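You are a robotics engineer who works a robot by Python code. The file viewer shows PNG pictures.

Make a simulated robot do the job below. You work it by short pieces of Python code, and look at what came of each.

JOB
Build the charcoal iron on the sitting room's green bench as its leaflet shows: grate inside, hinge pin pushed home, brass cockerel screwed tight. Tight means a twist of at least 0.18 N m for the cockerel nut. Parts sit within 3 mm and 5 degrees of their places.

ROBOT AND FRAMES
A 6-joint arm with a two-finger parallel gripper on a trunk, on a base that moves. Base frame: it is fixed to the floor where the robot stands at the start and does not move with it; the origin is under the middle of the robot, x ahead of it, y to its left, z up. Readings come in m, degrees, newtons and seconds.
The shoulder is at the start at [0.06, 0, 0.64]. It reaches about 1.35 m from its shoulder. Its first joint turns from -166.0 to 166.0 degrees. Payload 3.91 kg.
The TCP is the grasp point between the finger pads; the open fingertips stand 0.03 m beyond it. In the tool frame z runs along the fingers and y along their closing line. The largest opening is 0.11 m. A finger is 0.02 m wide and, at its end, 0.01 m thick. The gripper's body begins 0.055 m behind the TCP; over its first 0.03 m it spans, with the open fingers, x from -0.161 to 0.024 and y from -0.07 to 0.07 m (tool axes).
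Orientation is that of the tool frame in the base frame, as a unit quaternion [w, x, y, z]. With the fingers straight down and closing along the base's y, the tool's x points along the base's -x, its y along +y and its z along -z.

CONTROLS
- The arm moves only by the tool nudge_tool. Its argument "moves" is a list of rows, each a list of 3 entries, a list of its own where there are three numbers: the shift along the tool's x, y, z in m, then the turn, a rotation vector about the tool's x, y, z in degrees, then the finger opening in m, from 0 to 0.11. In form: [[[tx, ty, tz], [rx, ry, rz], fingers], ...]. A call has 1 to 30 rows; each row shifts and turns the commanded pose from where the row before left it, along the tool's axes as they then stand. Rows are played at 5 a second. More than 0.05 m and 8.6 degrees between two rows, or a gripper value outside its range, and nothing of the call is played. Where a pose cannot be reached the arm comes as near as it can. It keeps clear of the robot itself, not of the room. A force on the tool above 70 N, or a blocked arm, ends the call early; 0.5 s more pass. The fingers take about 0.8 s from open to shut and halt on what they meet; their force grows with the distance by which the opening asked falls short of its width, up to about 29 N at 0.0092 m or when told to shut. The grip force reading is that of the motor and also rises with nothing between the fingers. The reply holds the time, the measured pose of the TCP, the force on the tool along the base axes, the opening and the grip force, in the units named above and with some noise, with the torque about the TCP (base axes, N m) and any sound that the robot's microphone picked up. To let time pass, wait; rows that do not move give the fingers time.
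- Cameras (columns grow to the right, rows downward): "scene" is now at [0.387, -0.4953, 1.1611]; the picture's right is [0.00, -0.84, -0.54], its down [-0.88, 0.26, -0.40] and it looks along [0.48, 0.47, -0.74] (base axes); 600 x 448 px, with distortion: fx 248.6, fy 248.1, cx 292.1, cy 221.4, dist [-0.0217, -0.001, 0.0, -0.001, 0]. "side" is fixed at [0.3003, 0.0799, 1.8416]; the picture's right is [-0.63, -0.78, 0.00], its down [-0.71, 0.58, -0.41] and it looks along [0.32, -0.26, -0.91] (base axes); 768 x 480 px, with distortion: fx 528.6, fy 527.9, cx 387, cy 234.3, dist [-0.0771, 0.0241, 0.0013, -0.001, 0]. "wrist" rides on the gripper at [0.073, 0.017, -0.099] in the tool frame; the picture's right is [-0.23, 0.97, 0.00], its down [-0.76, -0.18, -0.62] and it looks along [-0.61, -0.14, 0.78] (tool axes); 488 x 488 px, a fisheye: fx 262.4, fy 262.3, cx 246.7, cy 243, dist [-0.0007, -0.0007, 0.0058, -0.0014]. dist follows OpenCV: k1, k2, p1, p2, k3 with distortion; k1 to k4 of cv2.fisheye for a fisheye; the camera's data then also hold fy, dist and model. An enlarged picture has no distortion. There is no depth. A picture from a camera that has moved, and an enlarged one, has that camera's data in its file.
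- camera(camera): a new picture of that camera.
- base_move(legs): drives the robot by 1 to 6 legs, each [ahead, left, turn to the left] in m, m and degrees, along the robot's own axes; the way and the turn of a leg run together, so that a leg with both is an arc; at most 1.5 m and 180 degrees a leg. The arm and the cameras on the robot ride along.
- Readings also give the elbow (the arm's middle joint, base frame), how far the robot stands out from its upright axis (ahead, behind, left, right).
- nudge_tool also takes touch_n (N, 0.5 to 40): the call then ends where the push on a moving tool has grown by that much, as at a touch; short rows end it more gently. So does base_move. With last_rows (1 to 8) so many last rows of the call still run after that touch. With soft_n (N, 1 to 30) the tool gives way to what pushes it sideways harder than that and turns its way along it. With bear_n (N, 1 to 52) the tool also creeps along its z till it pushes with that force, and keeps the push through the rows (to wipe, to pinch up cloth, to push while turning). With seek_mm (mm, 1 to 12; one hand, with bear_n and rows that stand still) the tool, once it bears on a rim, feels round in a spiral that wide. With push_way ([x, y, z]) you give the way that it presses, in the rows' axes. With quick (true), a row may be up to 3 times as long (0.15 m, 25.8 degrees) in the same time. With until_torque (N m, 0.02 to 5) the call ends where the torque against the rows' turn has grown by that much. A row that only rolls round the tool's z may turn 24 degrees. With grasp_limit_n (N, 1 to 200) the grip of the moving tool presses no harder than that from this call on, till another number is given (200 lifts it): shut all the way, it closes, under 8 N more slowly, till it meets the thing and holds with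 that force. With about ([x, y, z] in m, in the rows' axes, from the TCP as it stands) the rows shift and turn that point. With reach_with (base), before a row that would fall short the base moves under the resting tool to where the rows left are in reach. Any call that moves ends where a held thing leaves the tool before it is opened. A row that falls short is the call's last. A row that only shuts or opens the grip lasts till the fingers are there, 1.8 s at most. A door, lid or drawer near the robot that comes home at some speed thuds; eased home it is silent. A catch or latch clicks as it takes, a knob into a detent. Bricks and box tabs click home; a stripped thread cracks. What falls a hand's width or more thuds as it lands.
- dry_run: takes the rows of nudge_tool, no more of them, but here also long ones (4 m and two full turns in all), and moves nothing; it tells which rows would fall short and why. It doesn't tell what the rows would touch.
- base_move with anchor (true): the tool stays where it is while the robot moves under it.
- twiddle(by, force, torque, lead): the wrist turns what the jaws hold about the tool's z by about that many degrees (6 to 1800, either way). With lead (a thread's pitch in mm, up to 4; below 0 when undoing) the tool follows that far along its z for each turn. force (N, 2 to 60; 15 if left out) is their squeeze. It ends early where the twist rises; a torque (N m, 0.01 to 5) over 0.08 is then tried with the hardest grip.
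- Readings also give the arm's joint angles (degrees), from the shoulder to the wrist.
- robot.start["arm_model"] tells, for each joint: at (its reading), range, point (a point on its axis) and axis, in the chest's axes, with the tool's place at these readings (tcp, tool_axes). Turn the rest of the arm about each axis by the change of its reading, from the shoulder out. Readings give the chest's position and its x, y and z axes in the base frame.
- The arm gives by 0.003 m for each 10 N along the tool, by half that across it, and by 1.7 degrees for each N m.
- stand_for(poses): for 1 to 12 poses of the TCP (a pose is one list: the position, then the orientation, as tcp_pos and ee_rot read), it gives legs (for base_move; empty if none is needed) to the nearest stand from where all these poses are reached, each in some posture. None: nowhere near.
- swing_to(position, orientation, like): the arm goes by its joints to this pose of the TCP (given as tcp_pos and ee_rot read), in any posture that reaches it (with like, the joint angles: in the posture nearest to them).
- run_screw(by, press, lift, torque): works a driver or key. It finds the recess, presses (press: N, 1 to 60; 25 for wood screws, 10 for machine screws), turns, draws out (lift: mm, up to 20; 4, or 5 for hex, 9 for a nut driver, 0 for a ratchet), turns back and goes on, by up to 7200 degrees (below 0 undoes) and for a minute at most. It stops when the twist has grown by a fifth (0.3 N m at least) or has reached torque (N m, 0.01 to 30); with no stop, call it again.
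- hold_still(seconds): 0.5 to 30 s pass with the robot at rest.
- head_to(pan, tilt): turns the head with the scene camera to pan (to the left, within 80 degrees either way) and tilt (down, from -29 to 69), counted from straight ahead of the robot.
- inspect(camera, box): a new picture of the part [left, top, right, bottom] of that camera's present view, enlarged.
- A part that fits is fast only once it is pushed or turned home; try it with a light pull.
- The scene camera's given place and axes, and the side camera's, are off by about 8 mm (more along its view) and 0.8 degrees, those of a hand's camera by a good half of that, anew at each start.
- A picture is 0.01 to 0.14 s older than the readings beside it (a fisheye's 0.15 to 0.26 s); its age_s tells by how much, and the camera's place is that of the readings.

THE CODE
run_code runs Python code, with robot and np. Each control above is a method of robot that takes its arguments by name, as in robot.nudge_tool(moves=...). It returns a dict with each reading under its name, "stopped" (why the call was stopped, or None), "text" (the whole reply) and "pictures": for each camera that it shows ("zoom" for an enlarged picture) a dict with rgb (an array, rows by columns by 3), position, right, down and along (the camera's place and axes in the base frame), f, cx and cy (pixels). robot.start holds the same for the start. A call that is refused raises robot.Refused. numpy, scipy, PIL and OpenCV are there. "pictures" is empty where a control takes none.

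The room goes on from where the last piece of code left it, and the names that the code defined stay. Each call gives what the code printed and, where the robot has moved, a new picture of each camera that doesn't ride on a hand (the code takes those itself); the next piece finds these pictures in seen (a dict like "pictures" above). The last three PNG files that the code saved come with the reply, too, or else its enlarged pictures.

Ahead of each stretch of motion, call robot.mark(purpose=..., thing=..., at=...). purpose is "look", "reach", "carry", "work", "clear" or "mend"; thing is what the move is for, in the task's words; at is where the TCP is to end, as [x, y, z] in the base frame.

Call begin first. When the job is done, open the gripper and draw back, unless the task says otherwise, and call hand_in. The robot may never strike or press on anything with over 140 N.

Request:
begin()

```text
The code runs in /workdir/runs/start0.
clock: 0.0
tcp_pos: [0.2312, -0.5365, 1.095]
ee_rot: [-0.001, 0.0, 1.0, 0.0]
force: [0.1, 0.7, -0.2]
wrist_torque: [0.01, 0.02, 0.0]
width: 0.11
grasp_force: 0.1
joint angles: [72.3, -2.9, 0.0, 90.7, 0.0, 92.1, -72.4]
elbow: [0.065, -0.0148, 1.2323]
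robot x, y, heading: [0.0019, 0.0016, -0.1]
stands out: [0.395, 0.305, 0.305, 0.607]
chest position: [0.062, -0.0013, 0.6401]
chest axes: [[1.0, 0.0, -0.0015], [0.0, 1.0, 0.0017], [0.0015, -0.0017, 1.0]]
head pan, tilt: [32.6, -28.6]
at 0 s; pictures: scene, side
```

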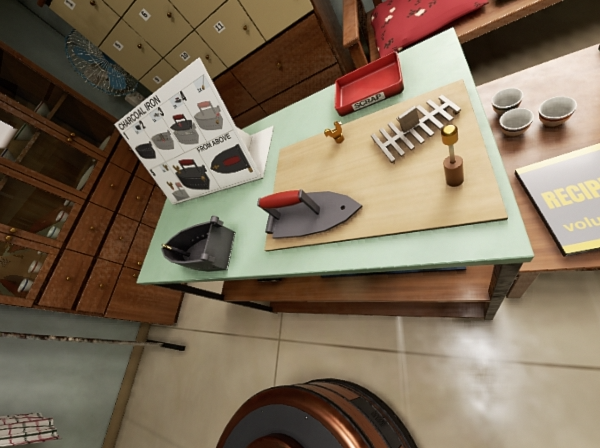

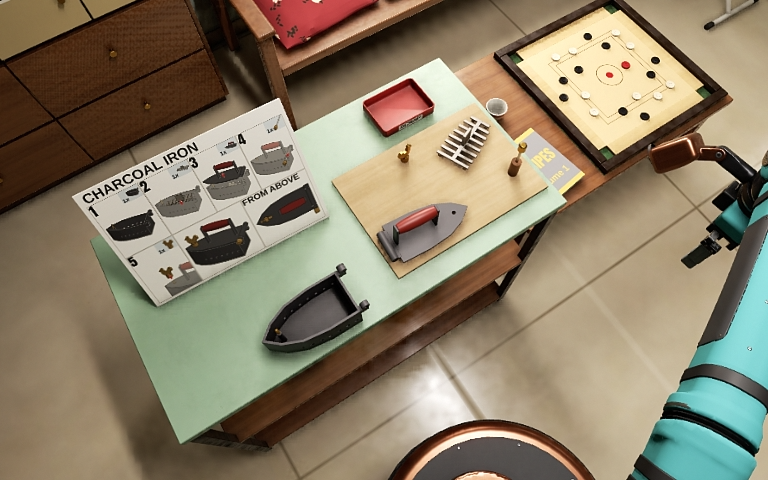

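```python
print(robot.start.keys())
print(robot.start['text'])
print(robot.start['arm_model'])
import os
from PIL import Image
def save(p,name):
    Image.fromarray(p['rgb']).save(name)
r=robot.inspect(camera='side',box=[60,90,340,310]); print(r['text']); print({k:v for k,v in r['pictures']['zoom'].items() if k!='rgb'}, r['pictures']['zoom']['rgb'].shape)
save(r['pictures']['zoom'],'a.png')
r=robot.inspect(camera='scene',box=[105,50,285,215]); save(r['pictures']['zoom'],'b.png')
```

```text
dict_keys(['stopped', 'text', 'clock', 'tcp_pos', 'ee_rot', 'force', 'wrist_torque', 'width', 'grasp_force', 'joint angles', 'elbow', 'robot x, y, heading', 'stands out', 'chest position', 'chest axes', 'head pan, tilt', 'pictures', 'arm_model'])
clock: 0.0
tcp_pos: [0.2312, -0.5365, 1.095]
ee_rot: [-0.001, 0.0, 1.0, 0.0]
force: [0.1, 0.7, -0.2]
wrist_torque: [0.01, 0.02, 0.0]
width: 0.11
grasp_force: 0.1
joint angles: [72.3, -2.9, 0.0, 90.7, 0.0, 92.1, -72.4]
elbow: [0.065, -0.0148, 1.2323]
robot x, y, heading: [0.0019, 0.0016, -0.1]
stands out: [0.395, 0.305, 0.305, 0.607]
chest position: [0.062, -0.0013, 0.6401]
chest axes: [[1.0, 0.0, -0.0015], [0.0, 1.0, 0.0017], [0.0015, -0.0017, 1.0]]
head pan, tilt: [32.6, -28.6]
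{'at': [72.34, -2.95, 0.0, 90.68, -0.02, 92.14, -72.39], 'range': [[-164.0, 164.0], [-84.0, 118.0], [0.0, 0.0], [2.0, 147.0], [-164.0, 164.0], [-115.0, 115.0], [-172.0, 172.0]], 'point': [[-0.0007, 0.0008, -0.1494], [-0.001, 0.0011, 0.0006], [-0.004, 0.0101, 0.1782], [0.0029, -0.0128, 0.595], [0.0554, -0.1777, 0.6485], [0.1681, -0.532, 0.6641], [0.1683, -0.5322, 0.5941]], 'axis': [[0.0015, -0.0017, -1.0], [0.9529, 0.3034, 0.0009], [0.0, 0.0, 0.0], [0.9529, 0.3034, 0.0009], [0.3031, -0.952, 0.0417], [0.9529, 0.3034, 0.0006], [0.0018, -0.0039, -1.0]], 'slides': [False, False, False, False, False, False, False], 'tcp': [0.1685, -0.5328, 0.4591], 'tool_axes': [[-1.0, -0.001, -0.0018], [-0.001, 1.0, -0.0039], [0.0018, -0.0039, -1.0]]}
2.11 times; it has an f, cx and cy of its own
{'position': array([0.3003, 0.0799, 1.8416]), 'right': array([-0.6299, -0.7766,  0.    ]), 'down': array([-0.7093,  0.5753, -0.4073]), 'along': array([ 0.3163, -0.2566, -0.9133]), 'f': 1117.3, 'cx': 790.1, 'cy': 315.9, 'age_s': 0.098} (480, 768, 3)
at 0 s; pictures: a.png, b.png
```

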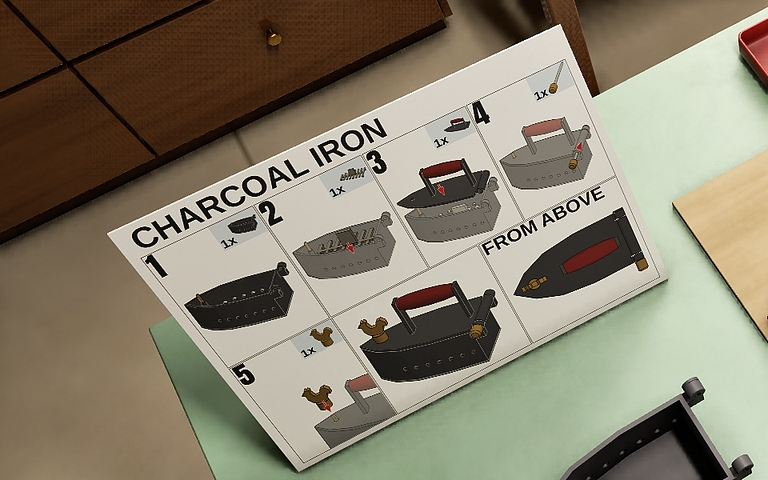

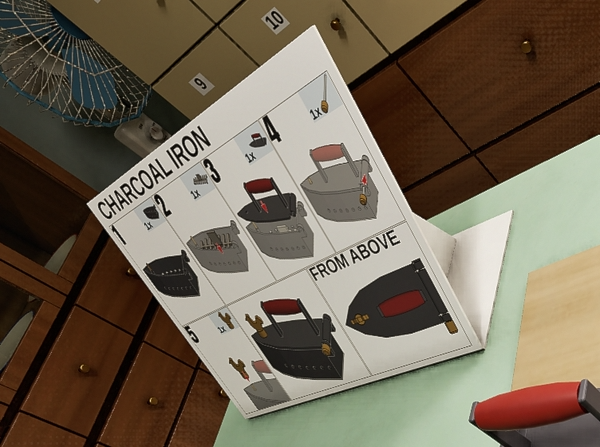

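```python
def zoom(cam,box,name):
    r=robot.inspect(camera=cam,box=box); p=r['pictures']['zoom']; save(p,name); return p
z=zoom('side',[90,160,215,250],'a.png')
z=zoom('side',[190,115,315,205],'b.png')
z=zoom('side',[170,175,325,280],'c.png')
```

```text
at 0 s; pictures: a.png, b.png, c.png
```

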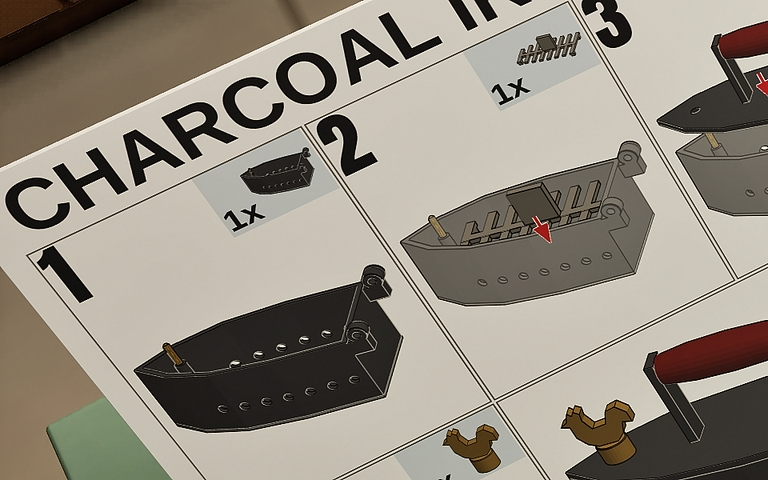

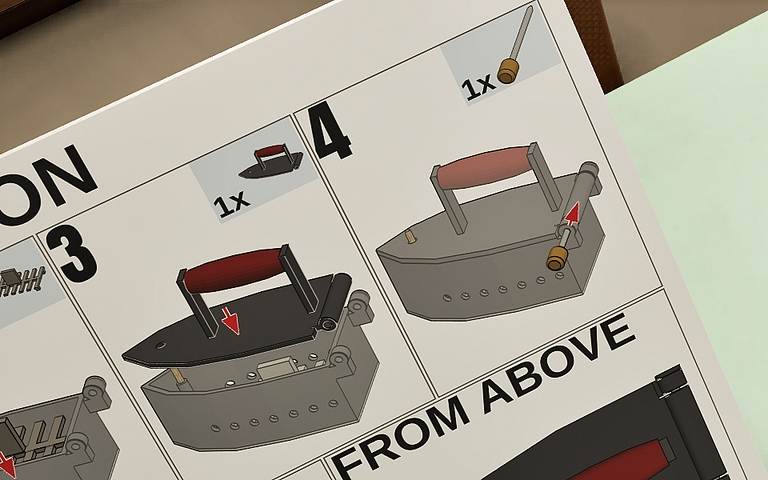

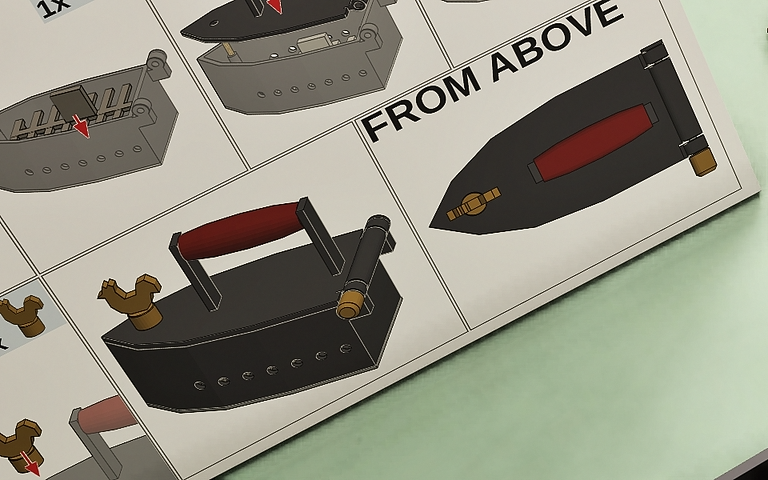

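```python
zb=zoom('side',[250,255,385,360],'a.png')
zl=zoom('side',[365,190,485,275],'b.png')
zg=zoom('side',[385,100,545,195],'c.png')
```

```text
at 0 s; pictures: a.png, b.png, c.png
```

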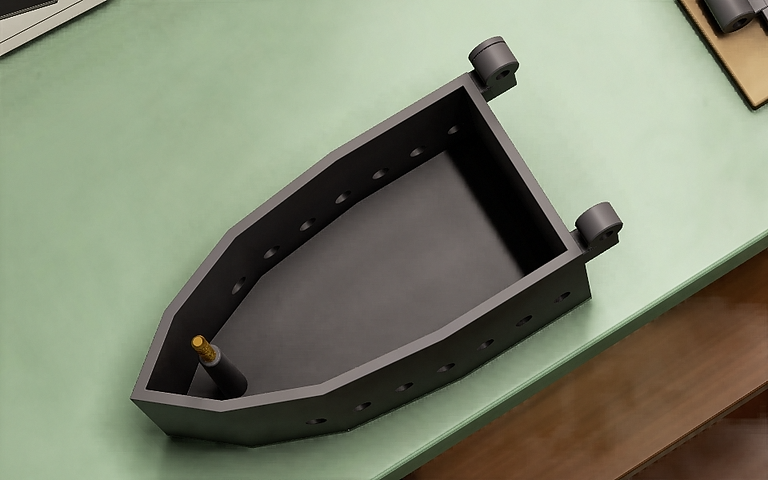

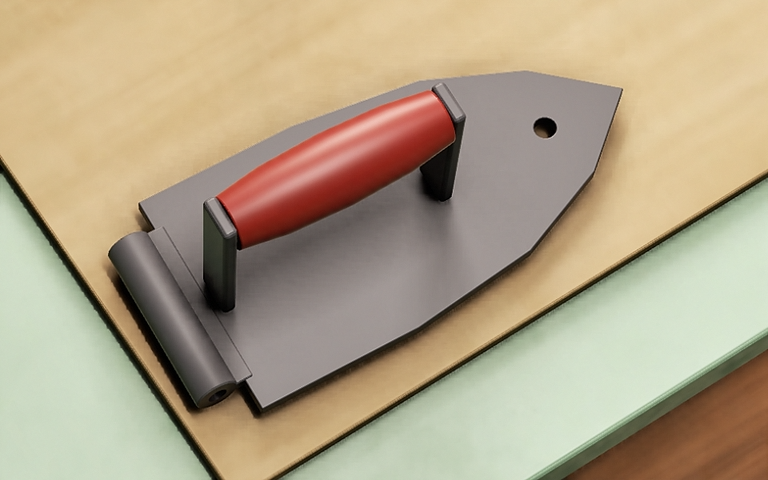

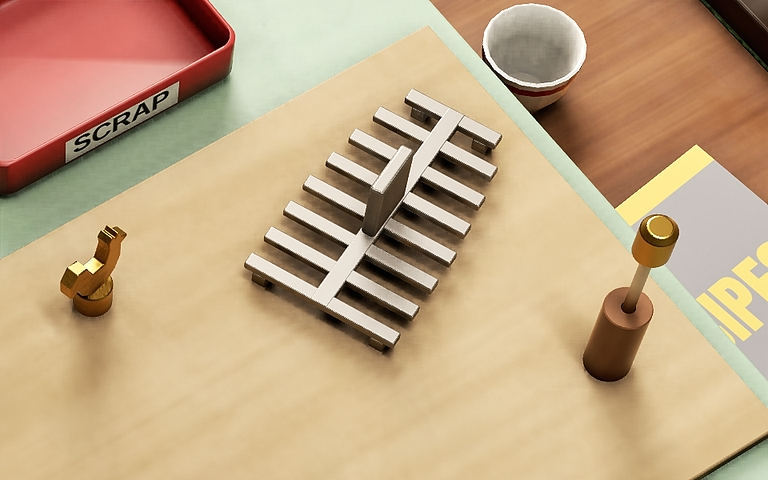

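```python
sb=zoom('scene',[150,205,250,280],'a.png')
sl=zoom('scene',[250,170,370,255],'b.png')
sg=zoom('scene',[315,85,485,195],'c.png')
```

```text
at 0 s; pictures: a.png, b.png, c.png
```

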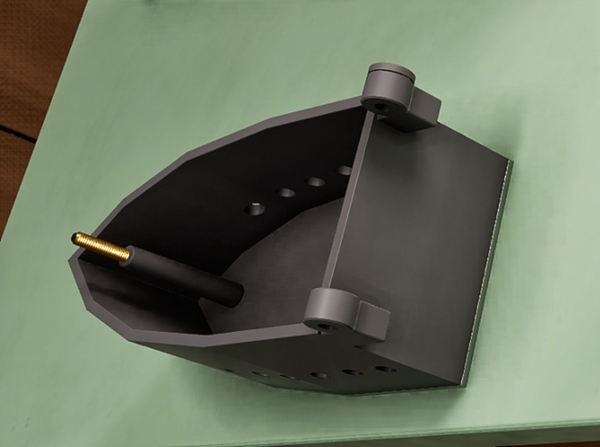

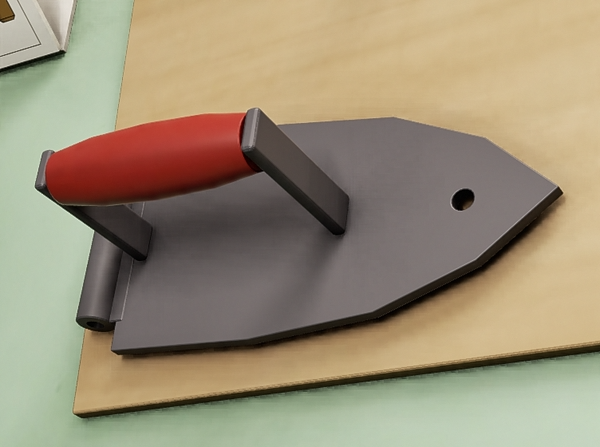

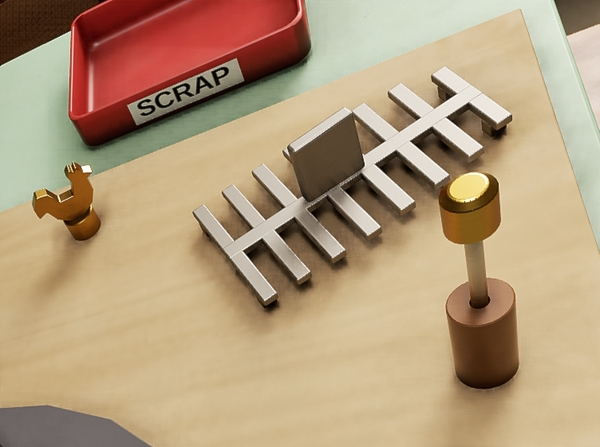

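```python
import cv2
from scipy.spatial.transform import Rotation as Rot
from scipy.optimize import least_squares
np.set_printoptions(precision=4,suppress=True,linewidth=160)
def ray(p,uv):
    u,v=uv
    if 'dist' in p and p['dist'] is not None:
        K=np.array([[p['f'],0,p['cx']],[0,p.get('fy',p['f']),p['cy']],[0,0,1.]])
        pt=np.array([[[u,v]]],float)
        if 'fish' in str(p.get('model','')):
            x,y=cv2.fisheye.undistortPoints(pt,K,np.array(p['dist'],float))[0,0]
        else:
            x,y=cv2.undistortPoints(pt,K,np.array(p['dist'],float))[0,0]
    else:
        x=(u-p['cx'])/p['f']; y=(v-p['cy'])/p['f']
    d=np.array(p['along'])+x*np.array(p['right'])+y*np.array(p['down'])
    return np.array(p['position']),d/np.linalg.norm(d)
def tri(*obs):
    A=np.zeros((3,3));b=np.zeros(3);rs=[]
    for p,uv in obs:
        o,d=ray(p,uv);M=np.eye(3)-np.outer(d,d);A+=M;b+=M@o;rs.append((o,M))
    X=np.linalg.solve(A,b)
    return X,[round(float(np.linalg.norm(M@(X-o))),4) for o,M in rs]
def onz(p,uv,z):
    o,d=ray(p,uv);return o+d*(z-o[2])/d[2]
for n,a,b in [('stud top',(197,341),(77,238)),('nose',(131,400),(69,260)),('far hole in',(503,73),(380,105)),('near hole out',(609,233),(323,324)),('rear near bottom',(591,297),(466,386)),('stud shoulder',(209,356),(128,256))]:
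    print(n,*tri((zb,a),(sb,b)))
for n,a,b in [('lid nose',(622,89),(559,187)),('lid hole',(545,127),(463,199)),('lid rear near',(262,409),(113,349)),('tube near',(218,396),(95,323)),('post front top',(449,101),(251,128)),('post rear top',(220,217),(45,171))]:
    print(n,*tri((zl,a),(sl,b)))
for n,a,b in [('pin top',(659,228),(469,188)),('holder top',(628,306),(480,302)),('tab top1',(376,188),(292,149)),('tab top2',(405,149),(347,111)),('board corner',(428,26),(521,9)),('g1',(247,260),(196,209)),('g2',(397,339),(272,299)),('g3',(409,93),(439,70)),('g4',(499,140),(505,120)),('cock head',(112,231),(75,167)),('cock tail',(72,272),(43,194))]:
    print(n,*tri((zg,a),(sg,b)))
r=robot.camera(camera='wrist'); w0=r['pictures']['wrist']; print({k:v for k,v in w0.items() if k!='rgb'}); save(w0,'a.png')
print(r['text'])
```

```text
stud top [0.6272 0.0903 0.8501] [0.0054, 0.0054]
nose [0.6305 0.1265 0.8317] [0.0063, 0.0063]
far hole in [ 0.6439 -0.0835  0.8431] [0.0055, 0.0055]
near hole out [ 0.5577 -0.0742  0.8439] [0.0066, 0.0066]
rear near bottom [ 0.5592 -0.0612  0.7624] [0.0064, 0.0064]
stud shoulder [0.6267 0.0902 0.8261] [0.0059, 0.0059]
lid nose [ 0.6096 -0.401   0.7926] [0.005, 0.005]
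lid hole [ 0.6168 -0.3664  0.7915] [0.0051, 0.0051]
lid rear near [ 0.5995 -0.2054  0.7831] [0.0064, 0.0064]
tube near [ 0.6139 -0.1957  0.7837] [0.0063, 0.0063]
post front top [ 0.6271 -0.3178  0.858 ] [0.0047, 0.0047]
post rear top [ 0.6456 -0.2227  0.8535] [0.0046, 0.0046]
pin top [ 0.6056 -0.539   0.9062] [0.0019, 0.0019]
holder top [ 0.6053 -0.5391  0.8432] [0.0025, 0.0025]
tab top1 [ 0.7298 -0.4956  0.8352] [0.001, 0.001]
tab top2 [ 0.7374 -0.5215  0.8359] [0.0011, 0.0011]
board corner [ 0.8057 -0.6095  0.7891] [0.0002, 0.0002]
g1 [ 0.7569 -0.4416  0.7952] [0.0025, 0.0025]
g2 [ 0.6768 -0.4674  0.7972] [0.0029, 0.0029]
g3 [ 0.7759 -0.5666  0.801 ] [0.0006, 0.0006]
g4 [ 0.7252 -0.5801  0.8044] [0.0007, 0.0007]
cock head [ 0.7966 -0.3865  0.8255] [0.002, 0.002]
cock tail [ 0.7963 -0.3616  0.8166] [0.0032, 0.0032]
{'position': array([ 0.1566, -0.52  ,  1.1933]), 'right': array([ 0.2259,  0.9742, -0.0002]), 'down': array([ 0.7632, -0.1768,  0.6215]), 'along': array([ 0.6054, -0.1406, -0.7834]), 'f': 262.4, 'cx': 246.7, 'cy': 243.0, 'fy': 262.3, 'dist': array([-0.0007, -0.0007,  0.0058, -0.0014]), 'model': 'fisheye', 'age_s': 0.218}
taken
at 0 s; pictures: a.png
```

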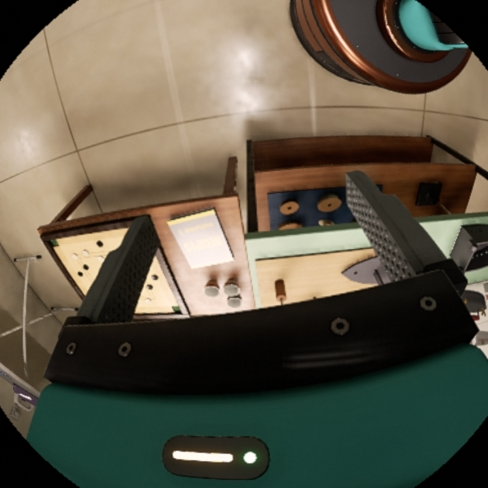

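```python
zh=zoom('side',[600,110,768,300],'a.png')
r=robot.camera(camera='side'); side0=r['pictures']['side']
r=robot.camera(camera='scene'); scene0=r['pictures']['scene']
print({k:v for k,v in scene0.items() if k!='rgb'})
zw=zoom('wrist',[230,170,488,330],'b.png'); print({k:v for k,v in zw.items() if k!='rgb'},zw['rgb'].shape)
print([m for m in dir(robot) if not m.startswith('_')])
```

```text
{'position': array([ 0.387 , -0.4953,  1.1611]), 'right': array([ 0.0002, -0.843 , -0.5379]), 'down': array([-0.8783,  0.2571, -0.4031]), 'along': array([ 0.4781,  0.4725, -0.7404]), 'f': 248.6, 'cx': 292.1, 'cy': 221.4, 'fy': 248.1, 'dist': array([-0.0217, -0.001 ,  0.    , -0.001 ,  0.    ]), 'model': 'radial', 'age_s': 0.028}
{'position': array([ 0.1566, -0.52  ,  1.1933]), 'right': array([ 0.2259,  0.9742, -0.0002]), 'down': array([ 0.7632, -0.1768,  0.6215]), 'along': array([ 0.6054, -0.1406, -0.7834]), 'f': 335.7, 'cx': 21.9, 'cy': 229.0, 'age_s': 0.218} (488, 488, 3)
['Refused', 'start']
at 0 s; pictures: a.png, b.png
```

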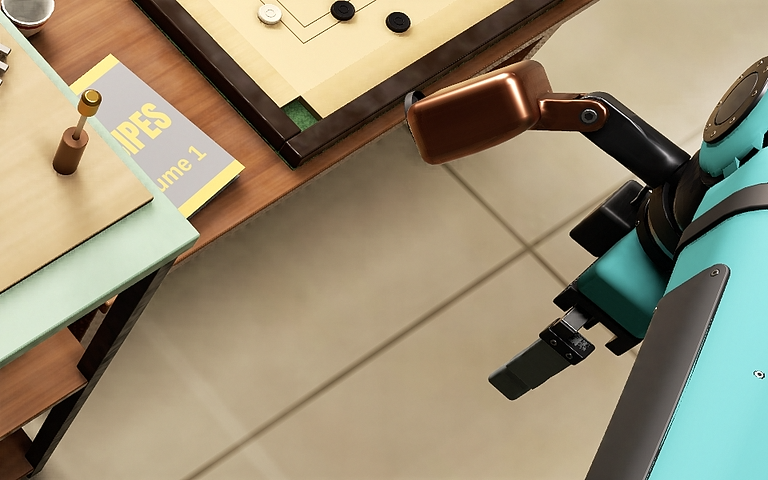

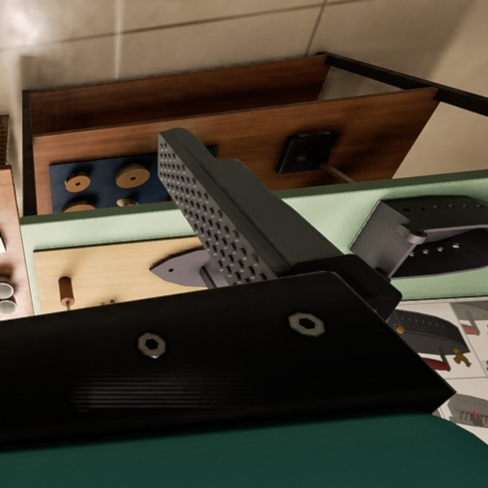

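```python
zg2=zoom('side',[400,102,528,182],'a.png')
sg2=zoom('scene',[366,90,466,165],'b.png')
sp2=zoom('scene',[405,117,505,192],'c.png')
sc2=zoom('scene',[290,95,390,170],'x.png')
zp2=zoom('side',[452,125,580,205],'x.png')
zc2=zoom('side',[340,115,468,195],'x.png')
os.remove('x.png')
# leaflet, bench corners
for n,a,b in [('leaf TL',(72,195),(114,124)),('leaf TR',(279,98),(200,58)),('leaf BR',(329,219),(263,177)),('leaf BL',(157,306),(174,204)),('bench near right',(566,202),(533,259)),('bench near left',(181,443),(137,282)),('bench far right',(440,58),(454,28)),('board near left',(399,278),(265,250)),('board near right',(550,185),(508,216))]:
    print(n,*tri((side0,a),(scene0,b)))
```

```text
leaf TL [1.0065 0.2413 1.0185] [0.0011, 0.0011]
leaf TR [ 0.9437 -0.1719  1.0192] [0.0007, 0.0007]
leaf BR [ 0.7944 -0.1495  0.7631] [0.0084, 0.0084]
leaf BL [0.8608 0.2635 0.7566] [0.0043, 0.0043]
bench near right [ 0.4774 -0.5851  0.7865] [0.0052, 0.0052]
bench near left [0.5909 0.3657 0.755 ] [0.0073, 0.0073]
bench far right [ 0.9745 -0.645   0.776 ] [0.0022, 0.0022]
board near left [ 0.5814 -0.1779  0.772 ] [0.0064, 0.0064]
board near right [ 0.5253 -0.5735  0.8127] [0.0053, 0.0053]
at 0 s; pictures: a.png, b.png, c.png
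```

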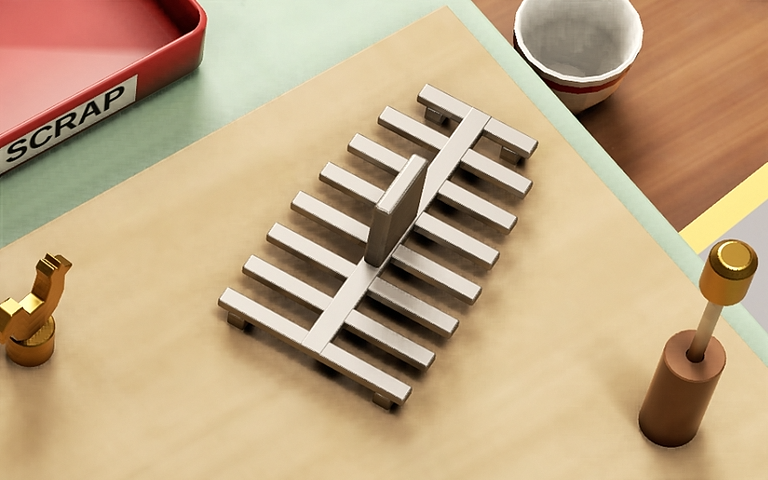

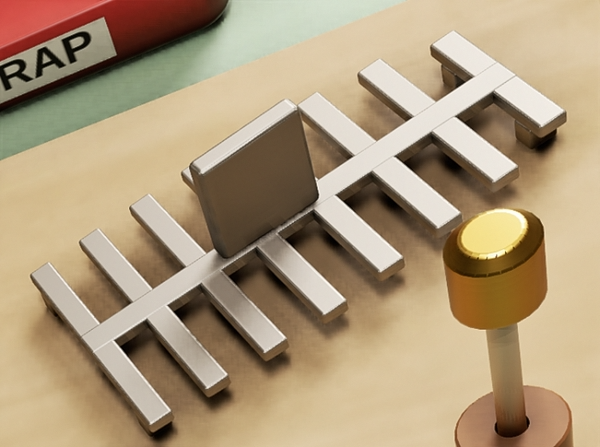

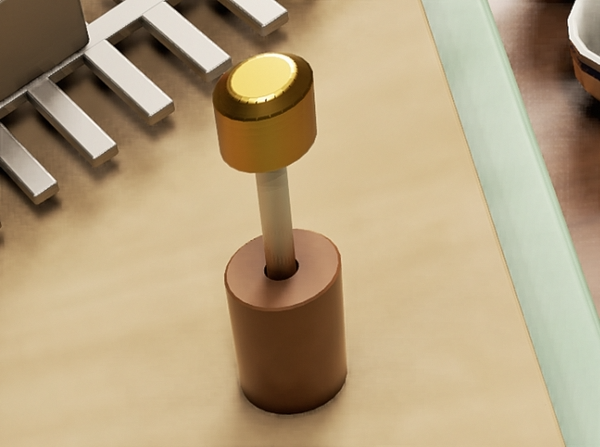

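```python
src='''
import numpy as np, cv2
from scipy.spatial.transform import Rotation as Rot
from scipy.optimize import least_squares
from PIL import Image, ImageDraw
def camR(p):
    R=np.array([p['right'],p['down'],p['along']],float).T
    U,_,Vt=np.linalg.svd(R); return U@Vt
def projc(p,Xc):
    Xc=np.atleast_2d(Xc); x=Xc[:,0]/Xc[:,2]; y=Xc[:,1]/Xc[:,2]
    if p.get('dist') is not None:
        k=p['dist']
        if 'fish' in str(p.get('model','')):
            r=np.hypot(Xc[:,0],Xc[:,1]); th=np.arctan2(r,Xc[:,2]); td=th*(1+k[0]*th**2+k[1]*th**4+k[2]*th**6+k[3]*th**8)
            x=Xc[:,0]/r*td; y=Xc[:,1]/r*td
        else:
            r2=x*x+y*y; s=1+k[0]*r2+k[1]*r2**2+k[4]*r2**3
            x,y=x*s+2*k[2]*x*y+k[3]*(r2+2*x*x), y*s+k[2]*(r2+2*y*y)+2*k[3]*x*y
    return np.c_[p['f']*x+p['cx'],p.get('fy',p['f'])*y+p['cy']]
'''
exec(src)
CAL={'side':np.zeros(6),'scene':np.zeros(6),'wrist':np.zeros(6)}
VC={}   # per-view corrections
def pose(p,cal=None,vc=None):
    c=(CAL if cal is None else cal)[p['cam']]
    R=camR(p); o=np.array(p['position'])+R@c[:3]; R=R@Rot.from_rotvec(c[3:]).as_matrix()
    v=(VC if vc is None else vc).get(p.get('view'))
    if v is not None:
        o=o+v[:3]; R=Rot.from_rotvec(v[3:]).as_matrix()@R
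    return o,R
def proj(p,X,cal=None,vc=None):
    o,R=pose(p,cal,vc); return projc(p,(np.atleast_2d(X)-o)@R)
_ray0=ray
def ray(p,uv):
    o0,d=_ray0(p,uv); o,R=pose(p); return o,R@(camR(p).T@d)
for p in [zb,zl,zg,zg2,zp2,zc2,side0,zh]: p['cam']='side'; p['view']=None
for p in [sb,sl,sg,sg2,sp2,sc2,scene0]: p['cam']='scene'; p['view']='v0'
for p in [w0,zw]: p['cam']='wrist'; p['view']='v0w'
def zoom(cam,box,name=None,view=None):
    r=robot.inspect(camera=cam,box=[int(round(b)) for b in box]); p=r['pictures']['zoom']; p['cam']=cam; p['view']=view
    if name: save(p,name)
    return p
def snap(cam,name=None,view=None):
    r=robot.camera(camera=cam); p=r['pictures'][cam]; p['cam']=cam; p['view']=view
    if name: save(p,name)
    return p
def crop(p,box,name,s=4,marks=(),lines=(),step=10,gain=1.0,gamma=1.0):
    l,t,r_,b=[int(v) for v in box]
    a=(np.clip(p['rgb']/255.*gain,0,1)**gamma*255).astype(np.uint8)
    im=Image.fromarray(a).crop((l,t,r_,b)).resize((int((r_-l)*s),int((b-t)*s)),Image.BICUBIC); d=ImageDraw.Draw(im)
    f=lambda u,v:((u-l+.5)*s,(v-t+.5)*s)
    if step:
        for u in range((l//step+1)*step,r_,step):
            x=f(u,0)[0]; d.line([x,0,x,6],fill=(255,255,0)); d.text((x-8,7),str(u),fill=(255,255,0))
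        for v in range((t//step+1)*step,b,step):
            y=f(0,v)[1]; d.line([0,y,6,y],fill=(255,255,0)); d.text((8,y-5),str(v),fill=(255,255,0))
    for L in lines:
        d.line([f(*q) for q in L],fill=(0,255,255),width=1)
    for u,v in marks:
        x,y=f(u,v); d.line([x-5,y,x+5,y],fill=(255,0,255)); d.line([x,y-5,x,y+5],fill=(255,0,255))
    if name: im.save(name)
    return im
crop(zb,(110,20,640,460),'a.png',2.4,step=25,gamma=0.7)
crop(sb,(50,50,530,410),'b.png',2.6,step=25,gamma=0.6)
```

```text
at 0 s; pictures: a.png, b.png
```

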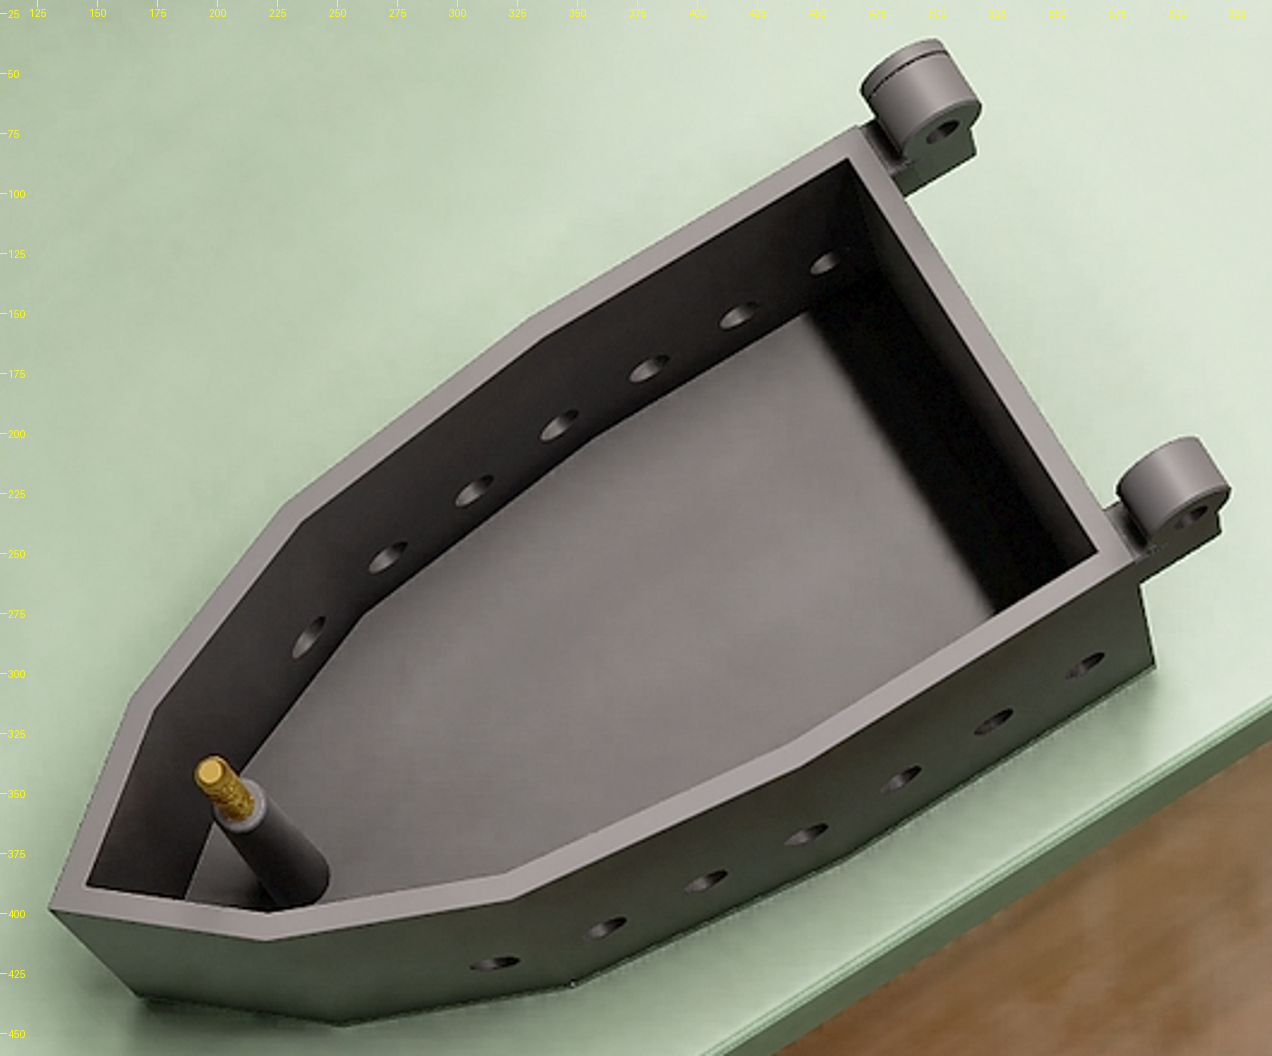

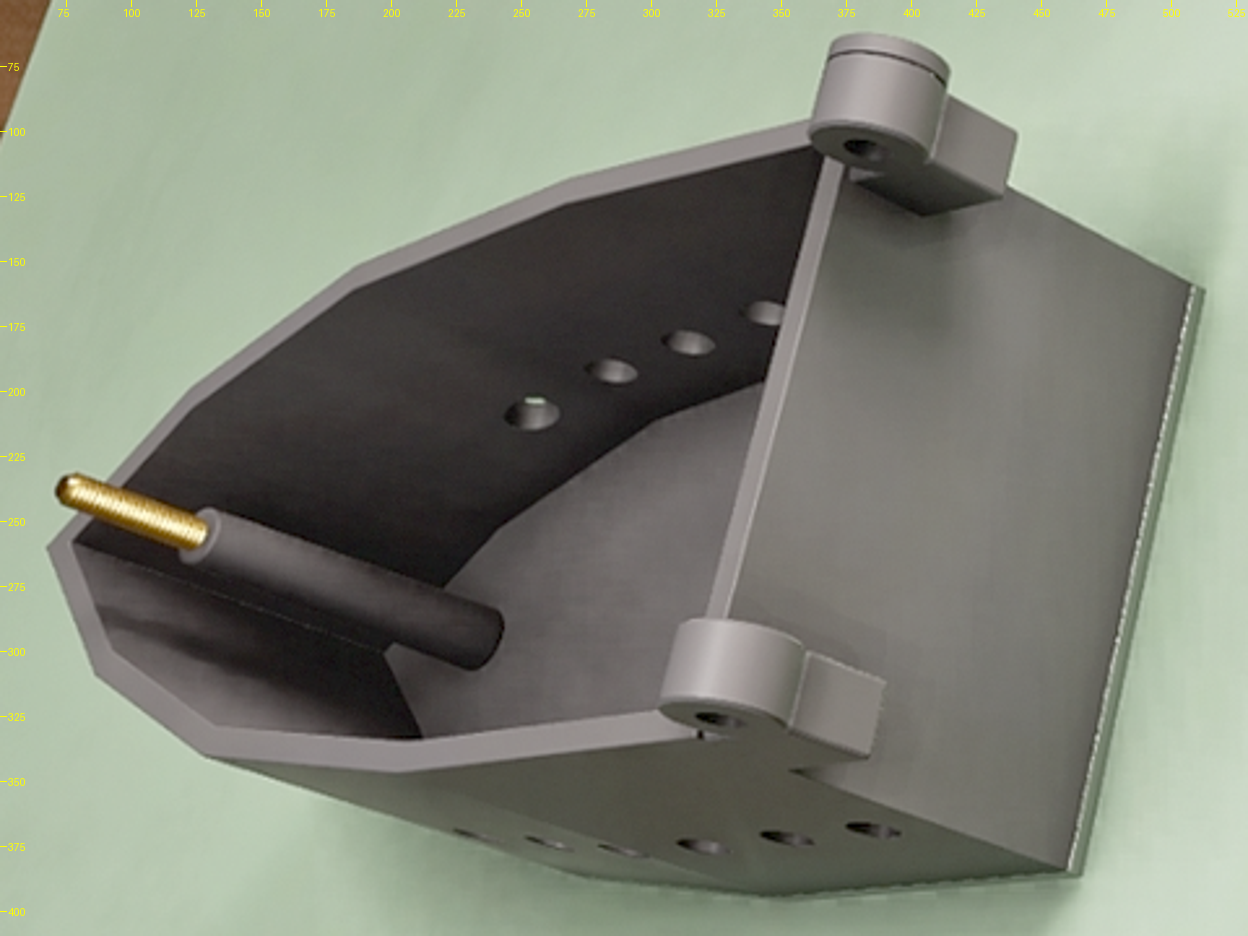

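```python
OBS=[]
def add(p,d,l=0,t=0,s=1.0,w=1.0):
    for n,(x,y) in d.items():
        uv=(x/s+l-.5,y/s+t-.5) if s!=1.0 else (x,y)
        OBS.append((p,n,np.array(uv,float),w))
add(zb,{'Bo0':(49,907),'Bof1':(131,699),'Bof2':(283,507),'Bof3':(531,318),'Bof4':(858,125),'Bon1':(268,941),'Bon2':(514,899),'Bon3':(802,765),'Bon4':(1134,562),
 'Bi0':(86,886),'Bif1':(154,709),'Bif2':(302,522),'Bif3':(541,339),'Bif4':(848,158),'Bin1':(271,913),'Bin2':(505,874),'Bin3':(790,743),'Bin4':(1098,551),
 'stud':(210,771),'Hfi':(942,131),'Hno':(1190,517),'Bb0':(139,996),'Bbn1':(341,1025),'Bbn2':(574,986),'Bbn4':(1155,665),'Bff2':(361,616),'Bff3':(593,438)},110,20,2.4)
add(sb,{'Bo0':(47,548),'Bof1':(191,386),'Bof2':(356,268),'Bof3':(568,178),'Bon1':(96,671),'Bon2':(206,756),'Bon3':(400,772),
 'Bi0':(73,541),'Bif1':(193,408),'Bif2':(354,291),'Bif3':(563,203),'Bin1':(111,652),'Bin2':(215,725),'Bin3':(405,739),
 'stud':(65,488),'Hfi':(866,150),'Hno':(720,719),'Bbn4':(1081,876),'Bbf4':(1204,290),'Bf0':(384,651),'Bff1':(498,528),'Bff2':(656,421)},50,50,2.6)
crop(zl,(95,55,645,430),'a.png',2.4,step=25,gamma=0.8)
crop(sl,(25,95,575,425),'b.png',2.4,step=25,gamma=0.7)
```

```text
at 0 s; pictures: a.png, b.png
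```

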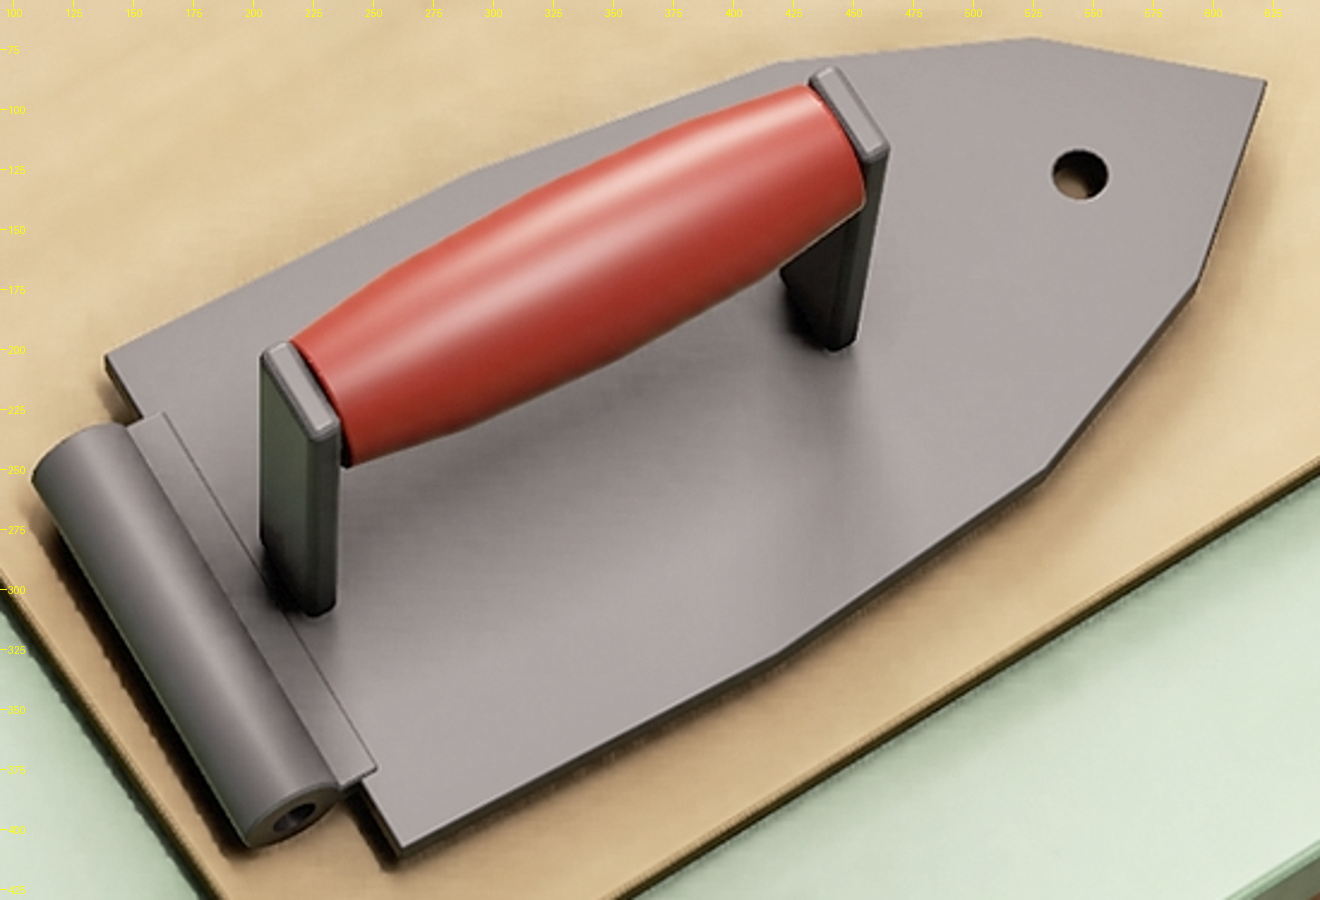

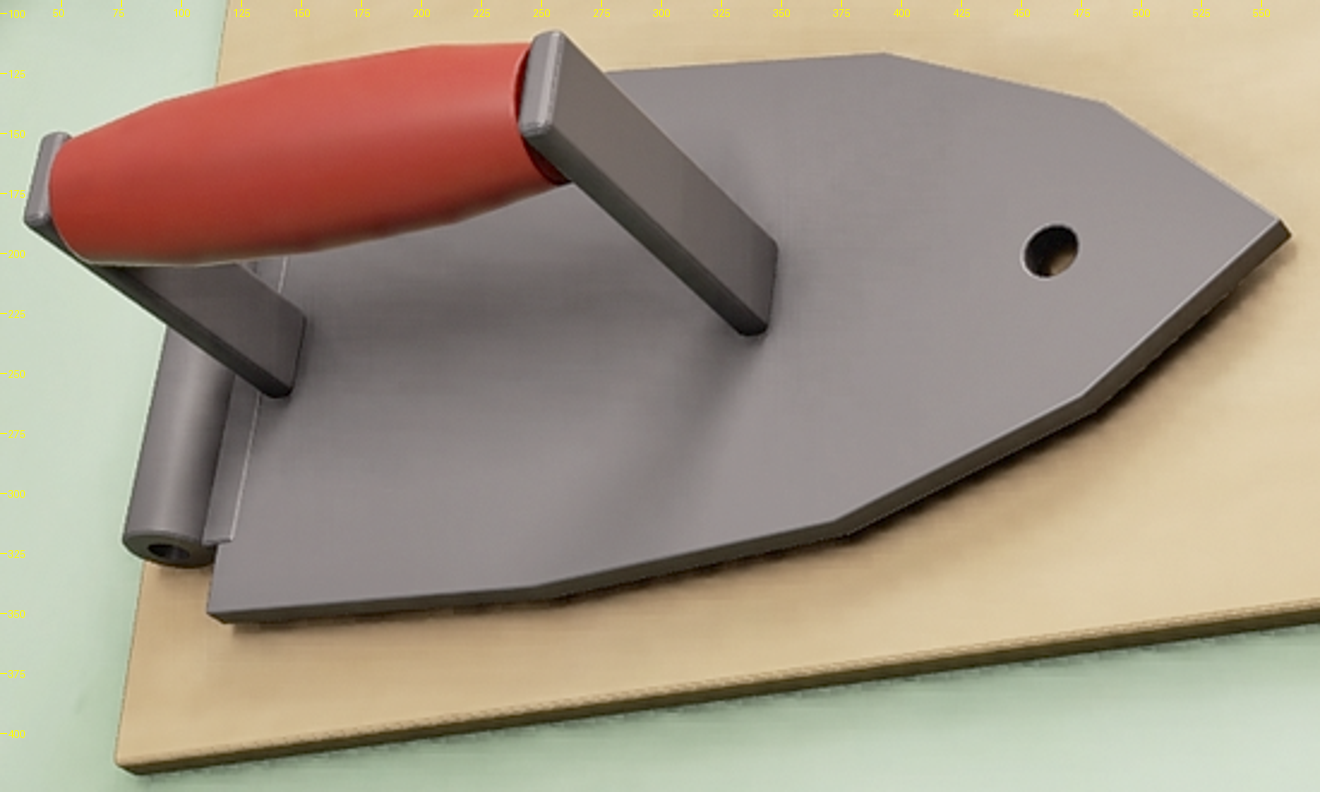

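```python
crop(zg2,(200,70,560,430),'a.png',3,step=25)
crop(sg2,(20,20,580,445),'b.png',2.4,step=25)
```

```text
at 0 s; pictures: a.png, b.png
```

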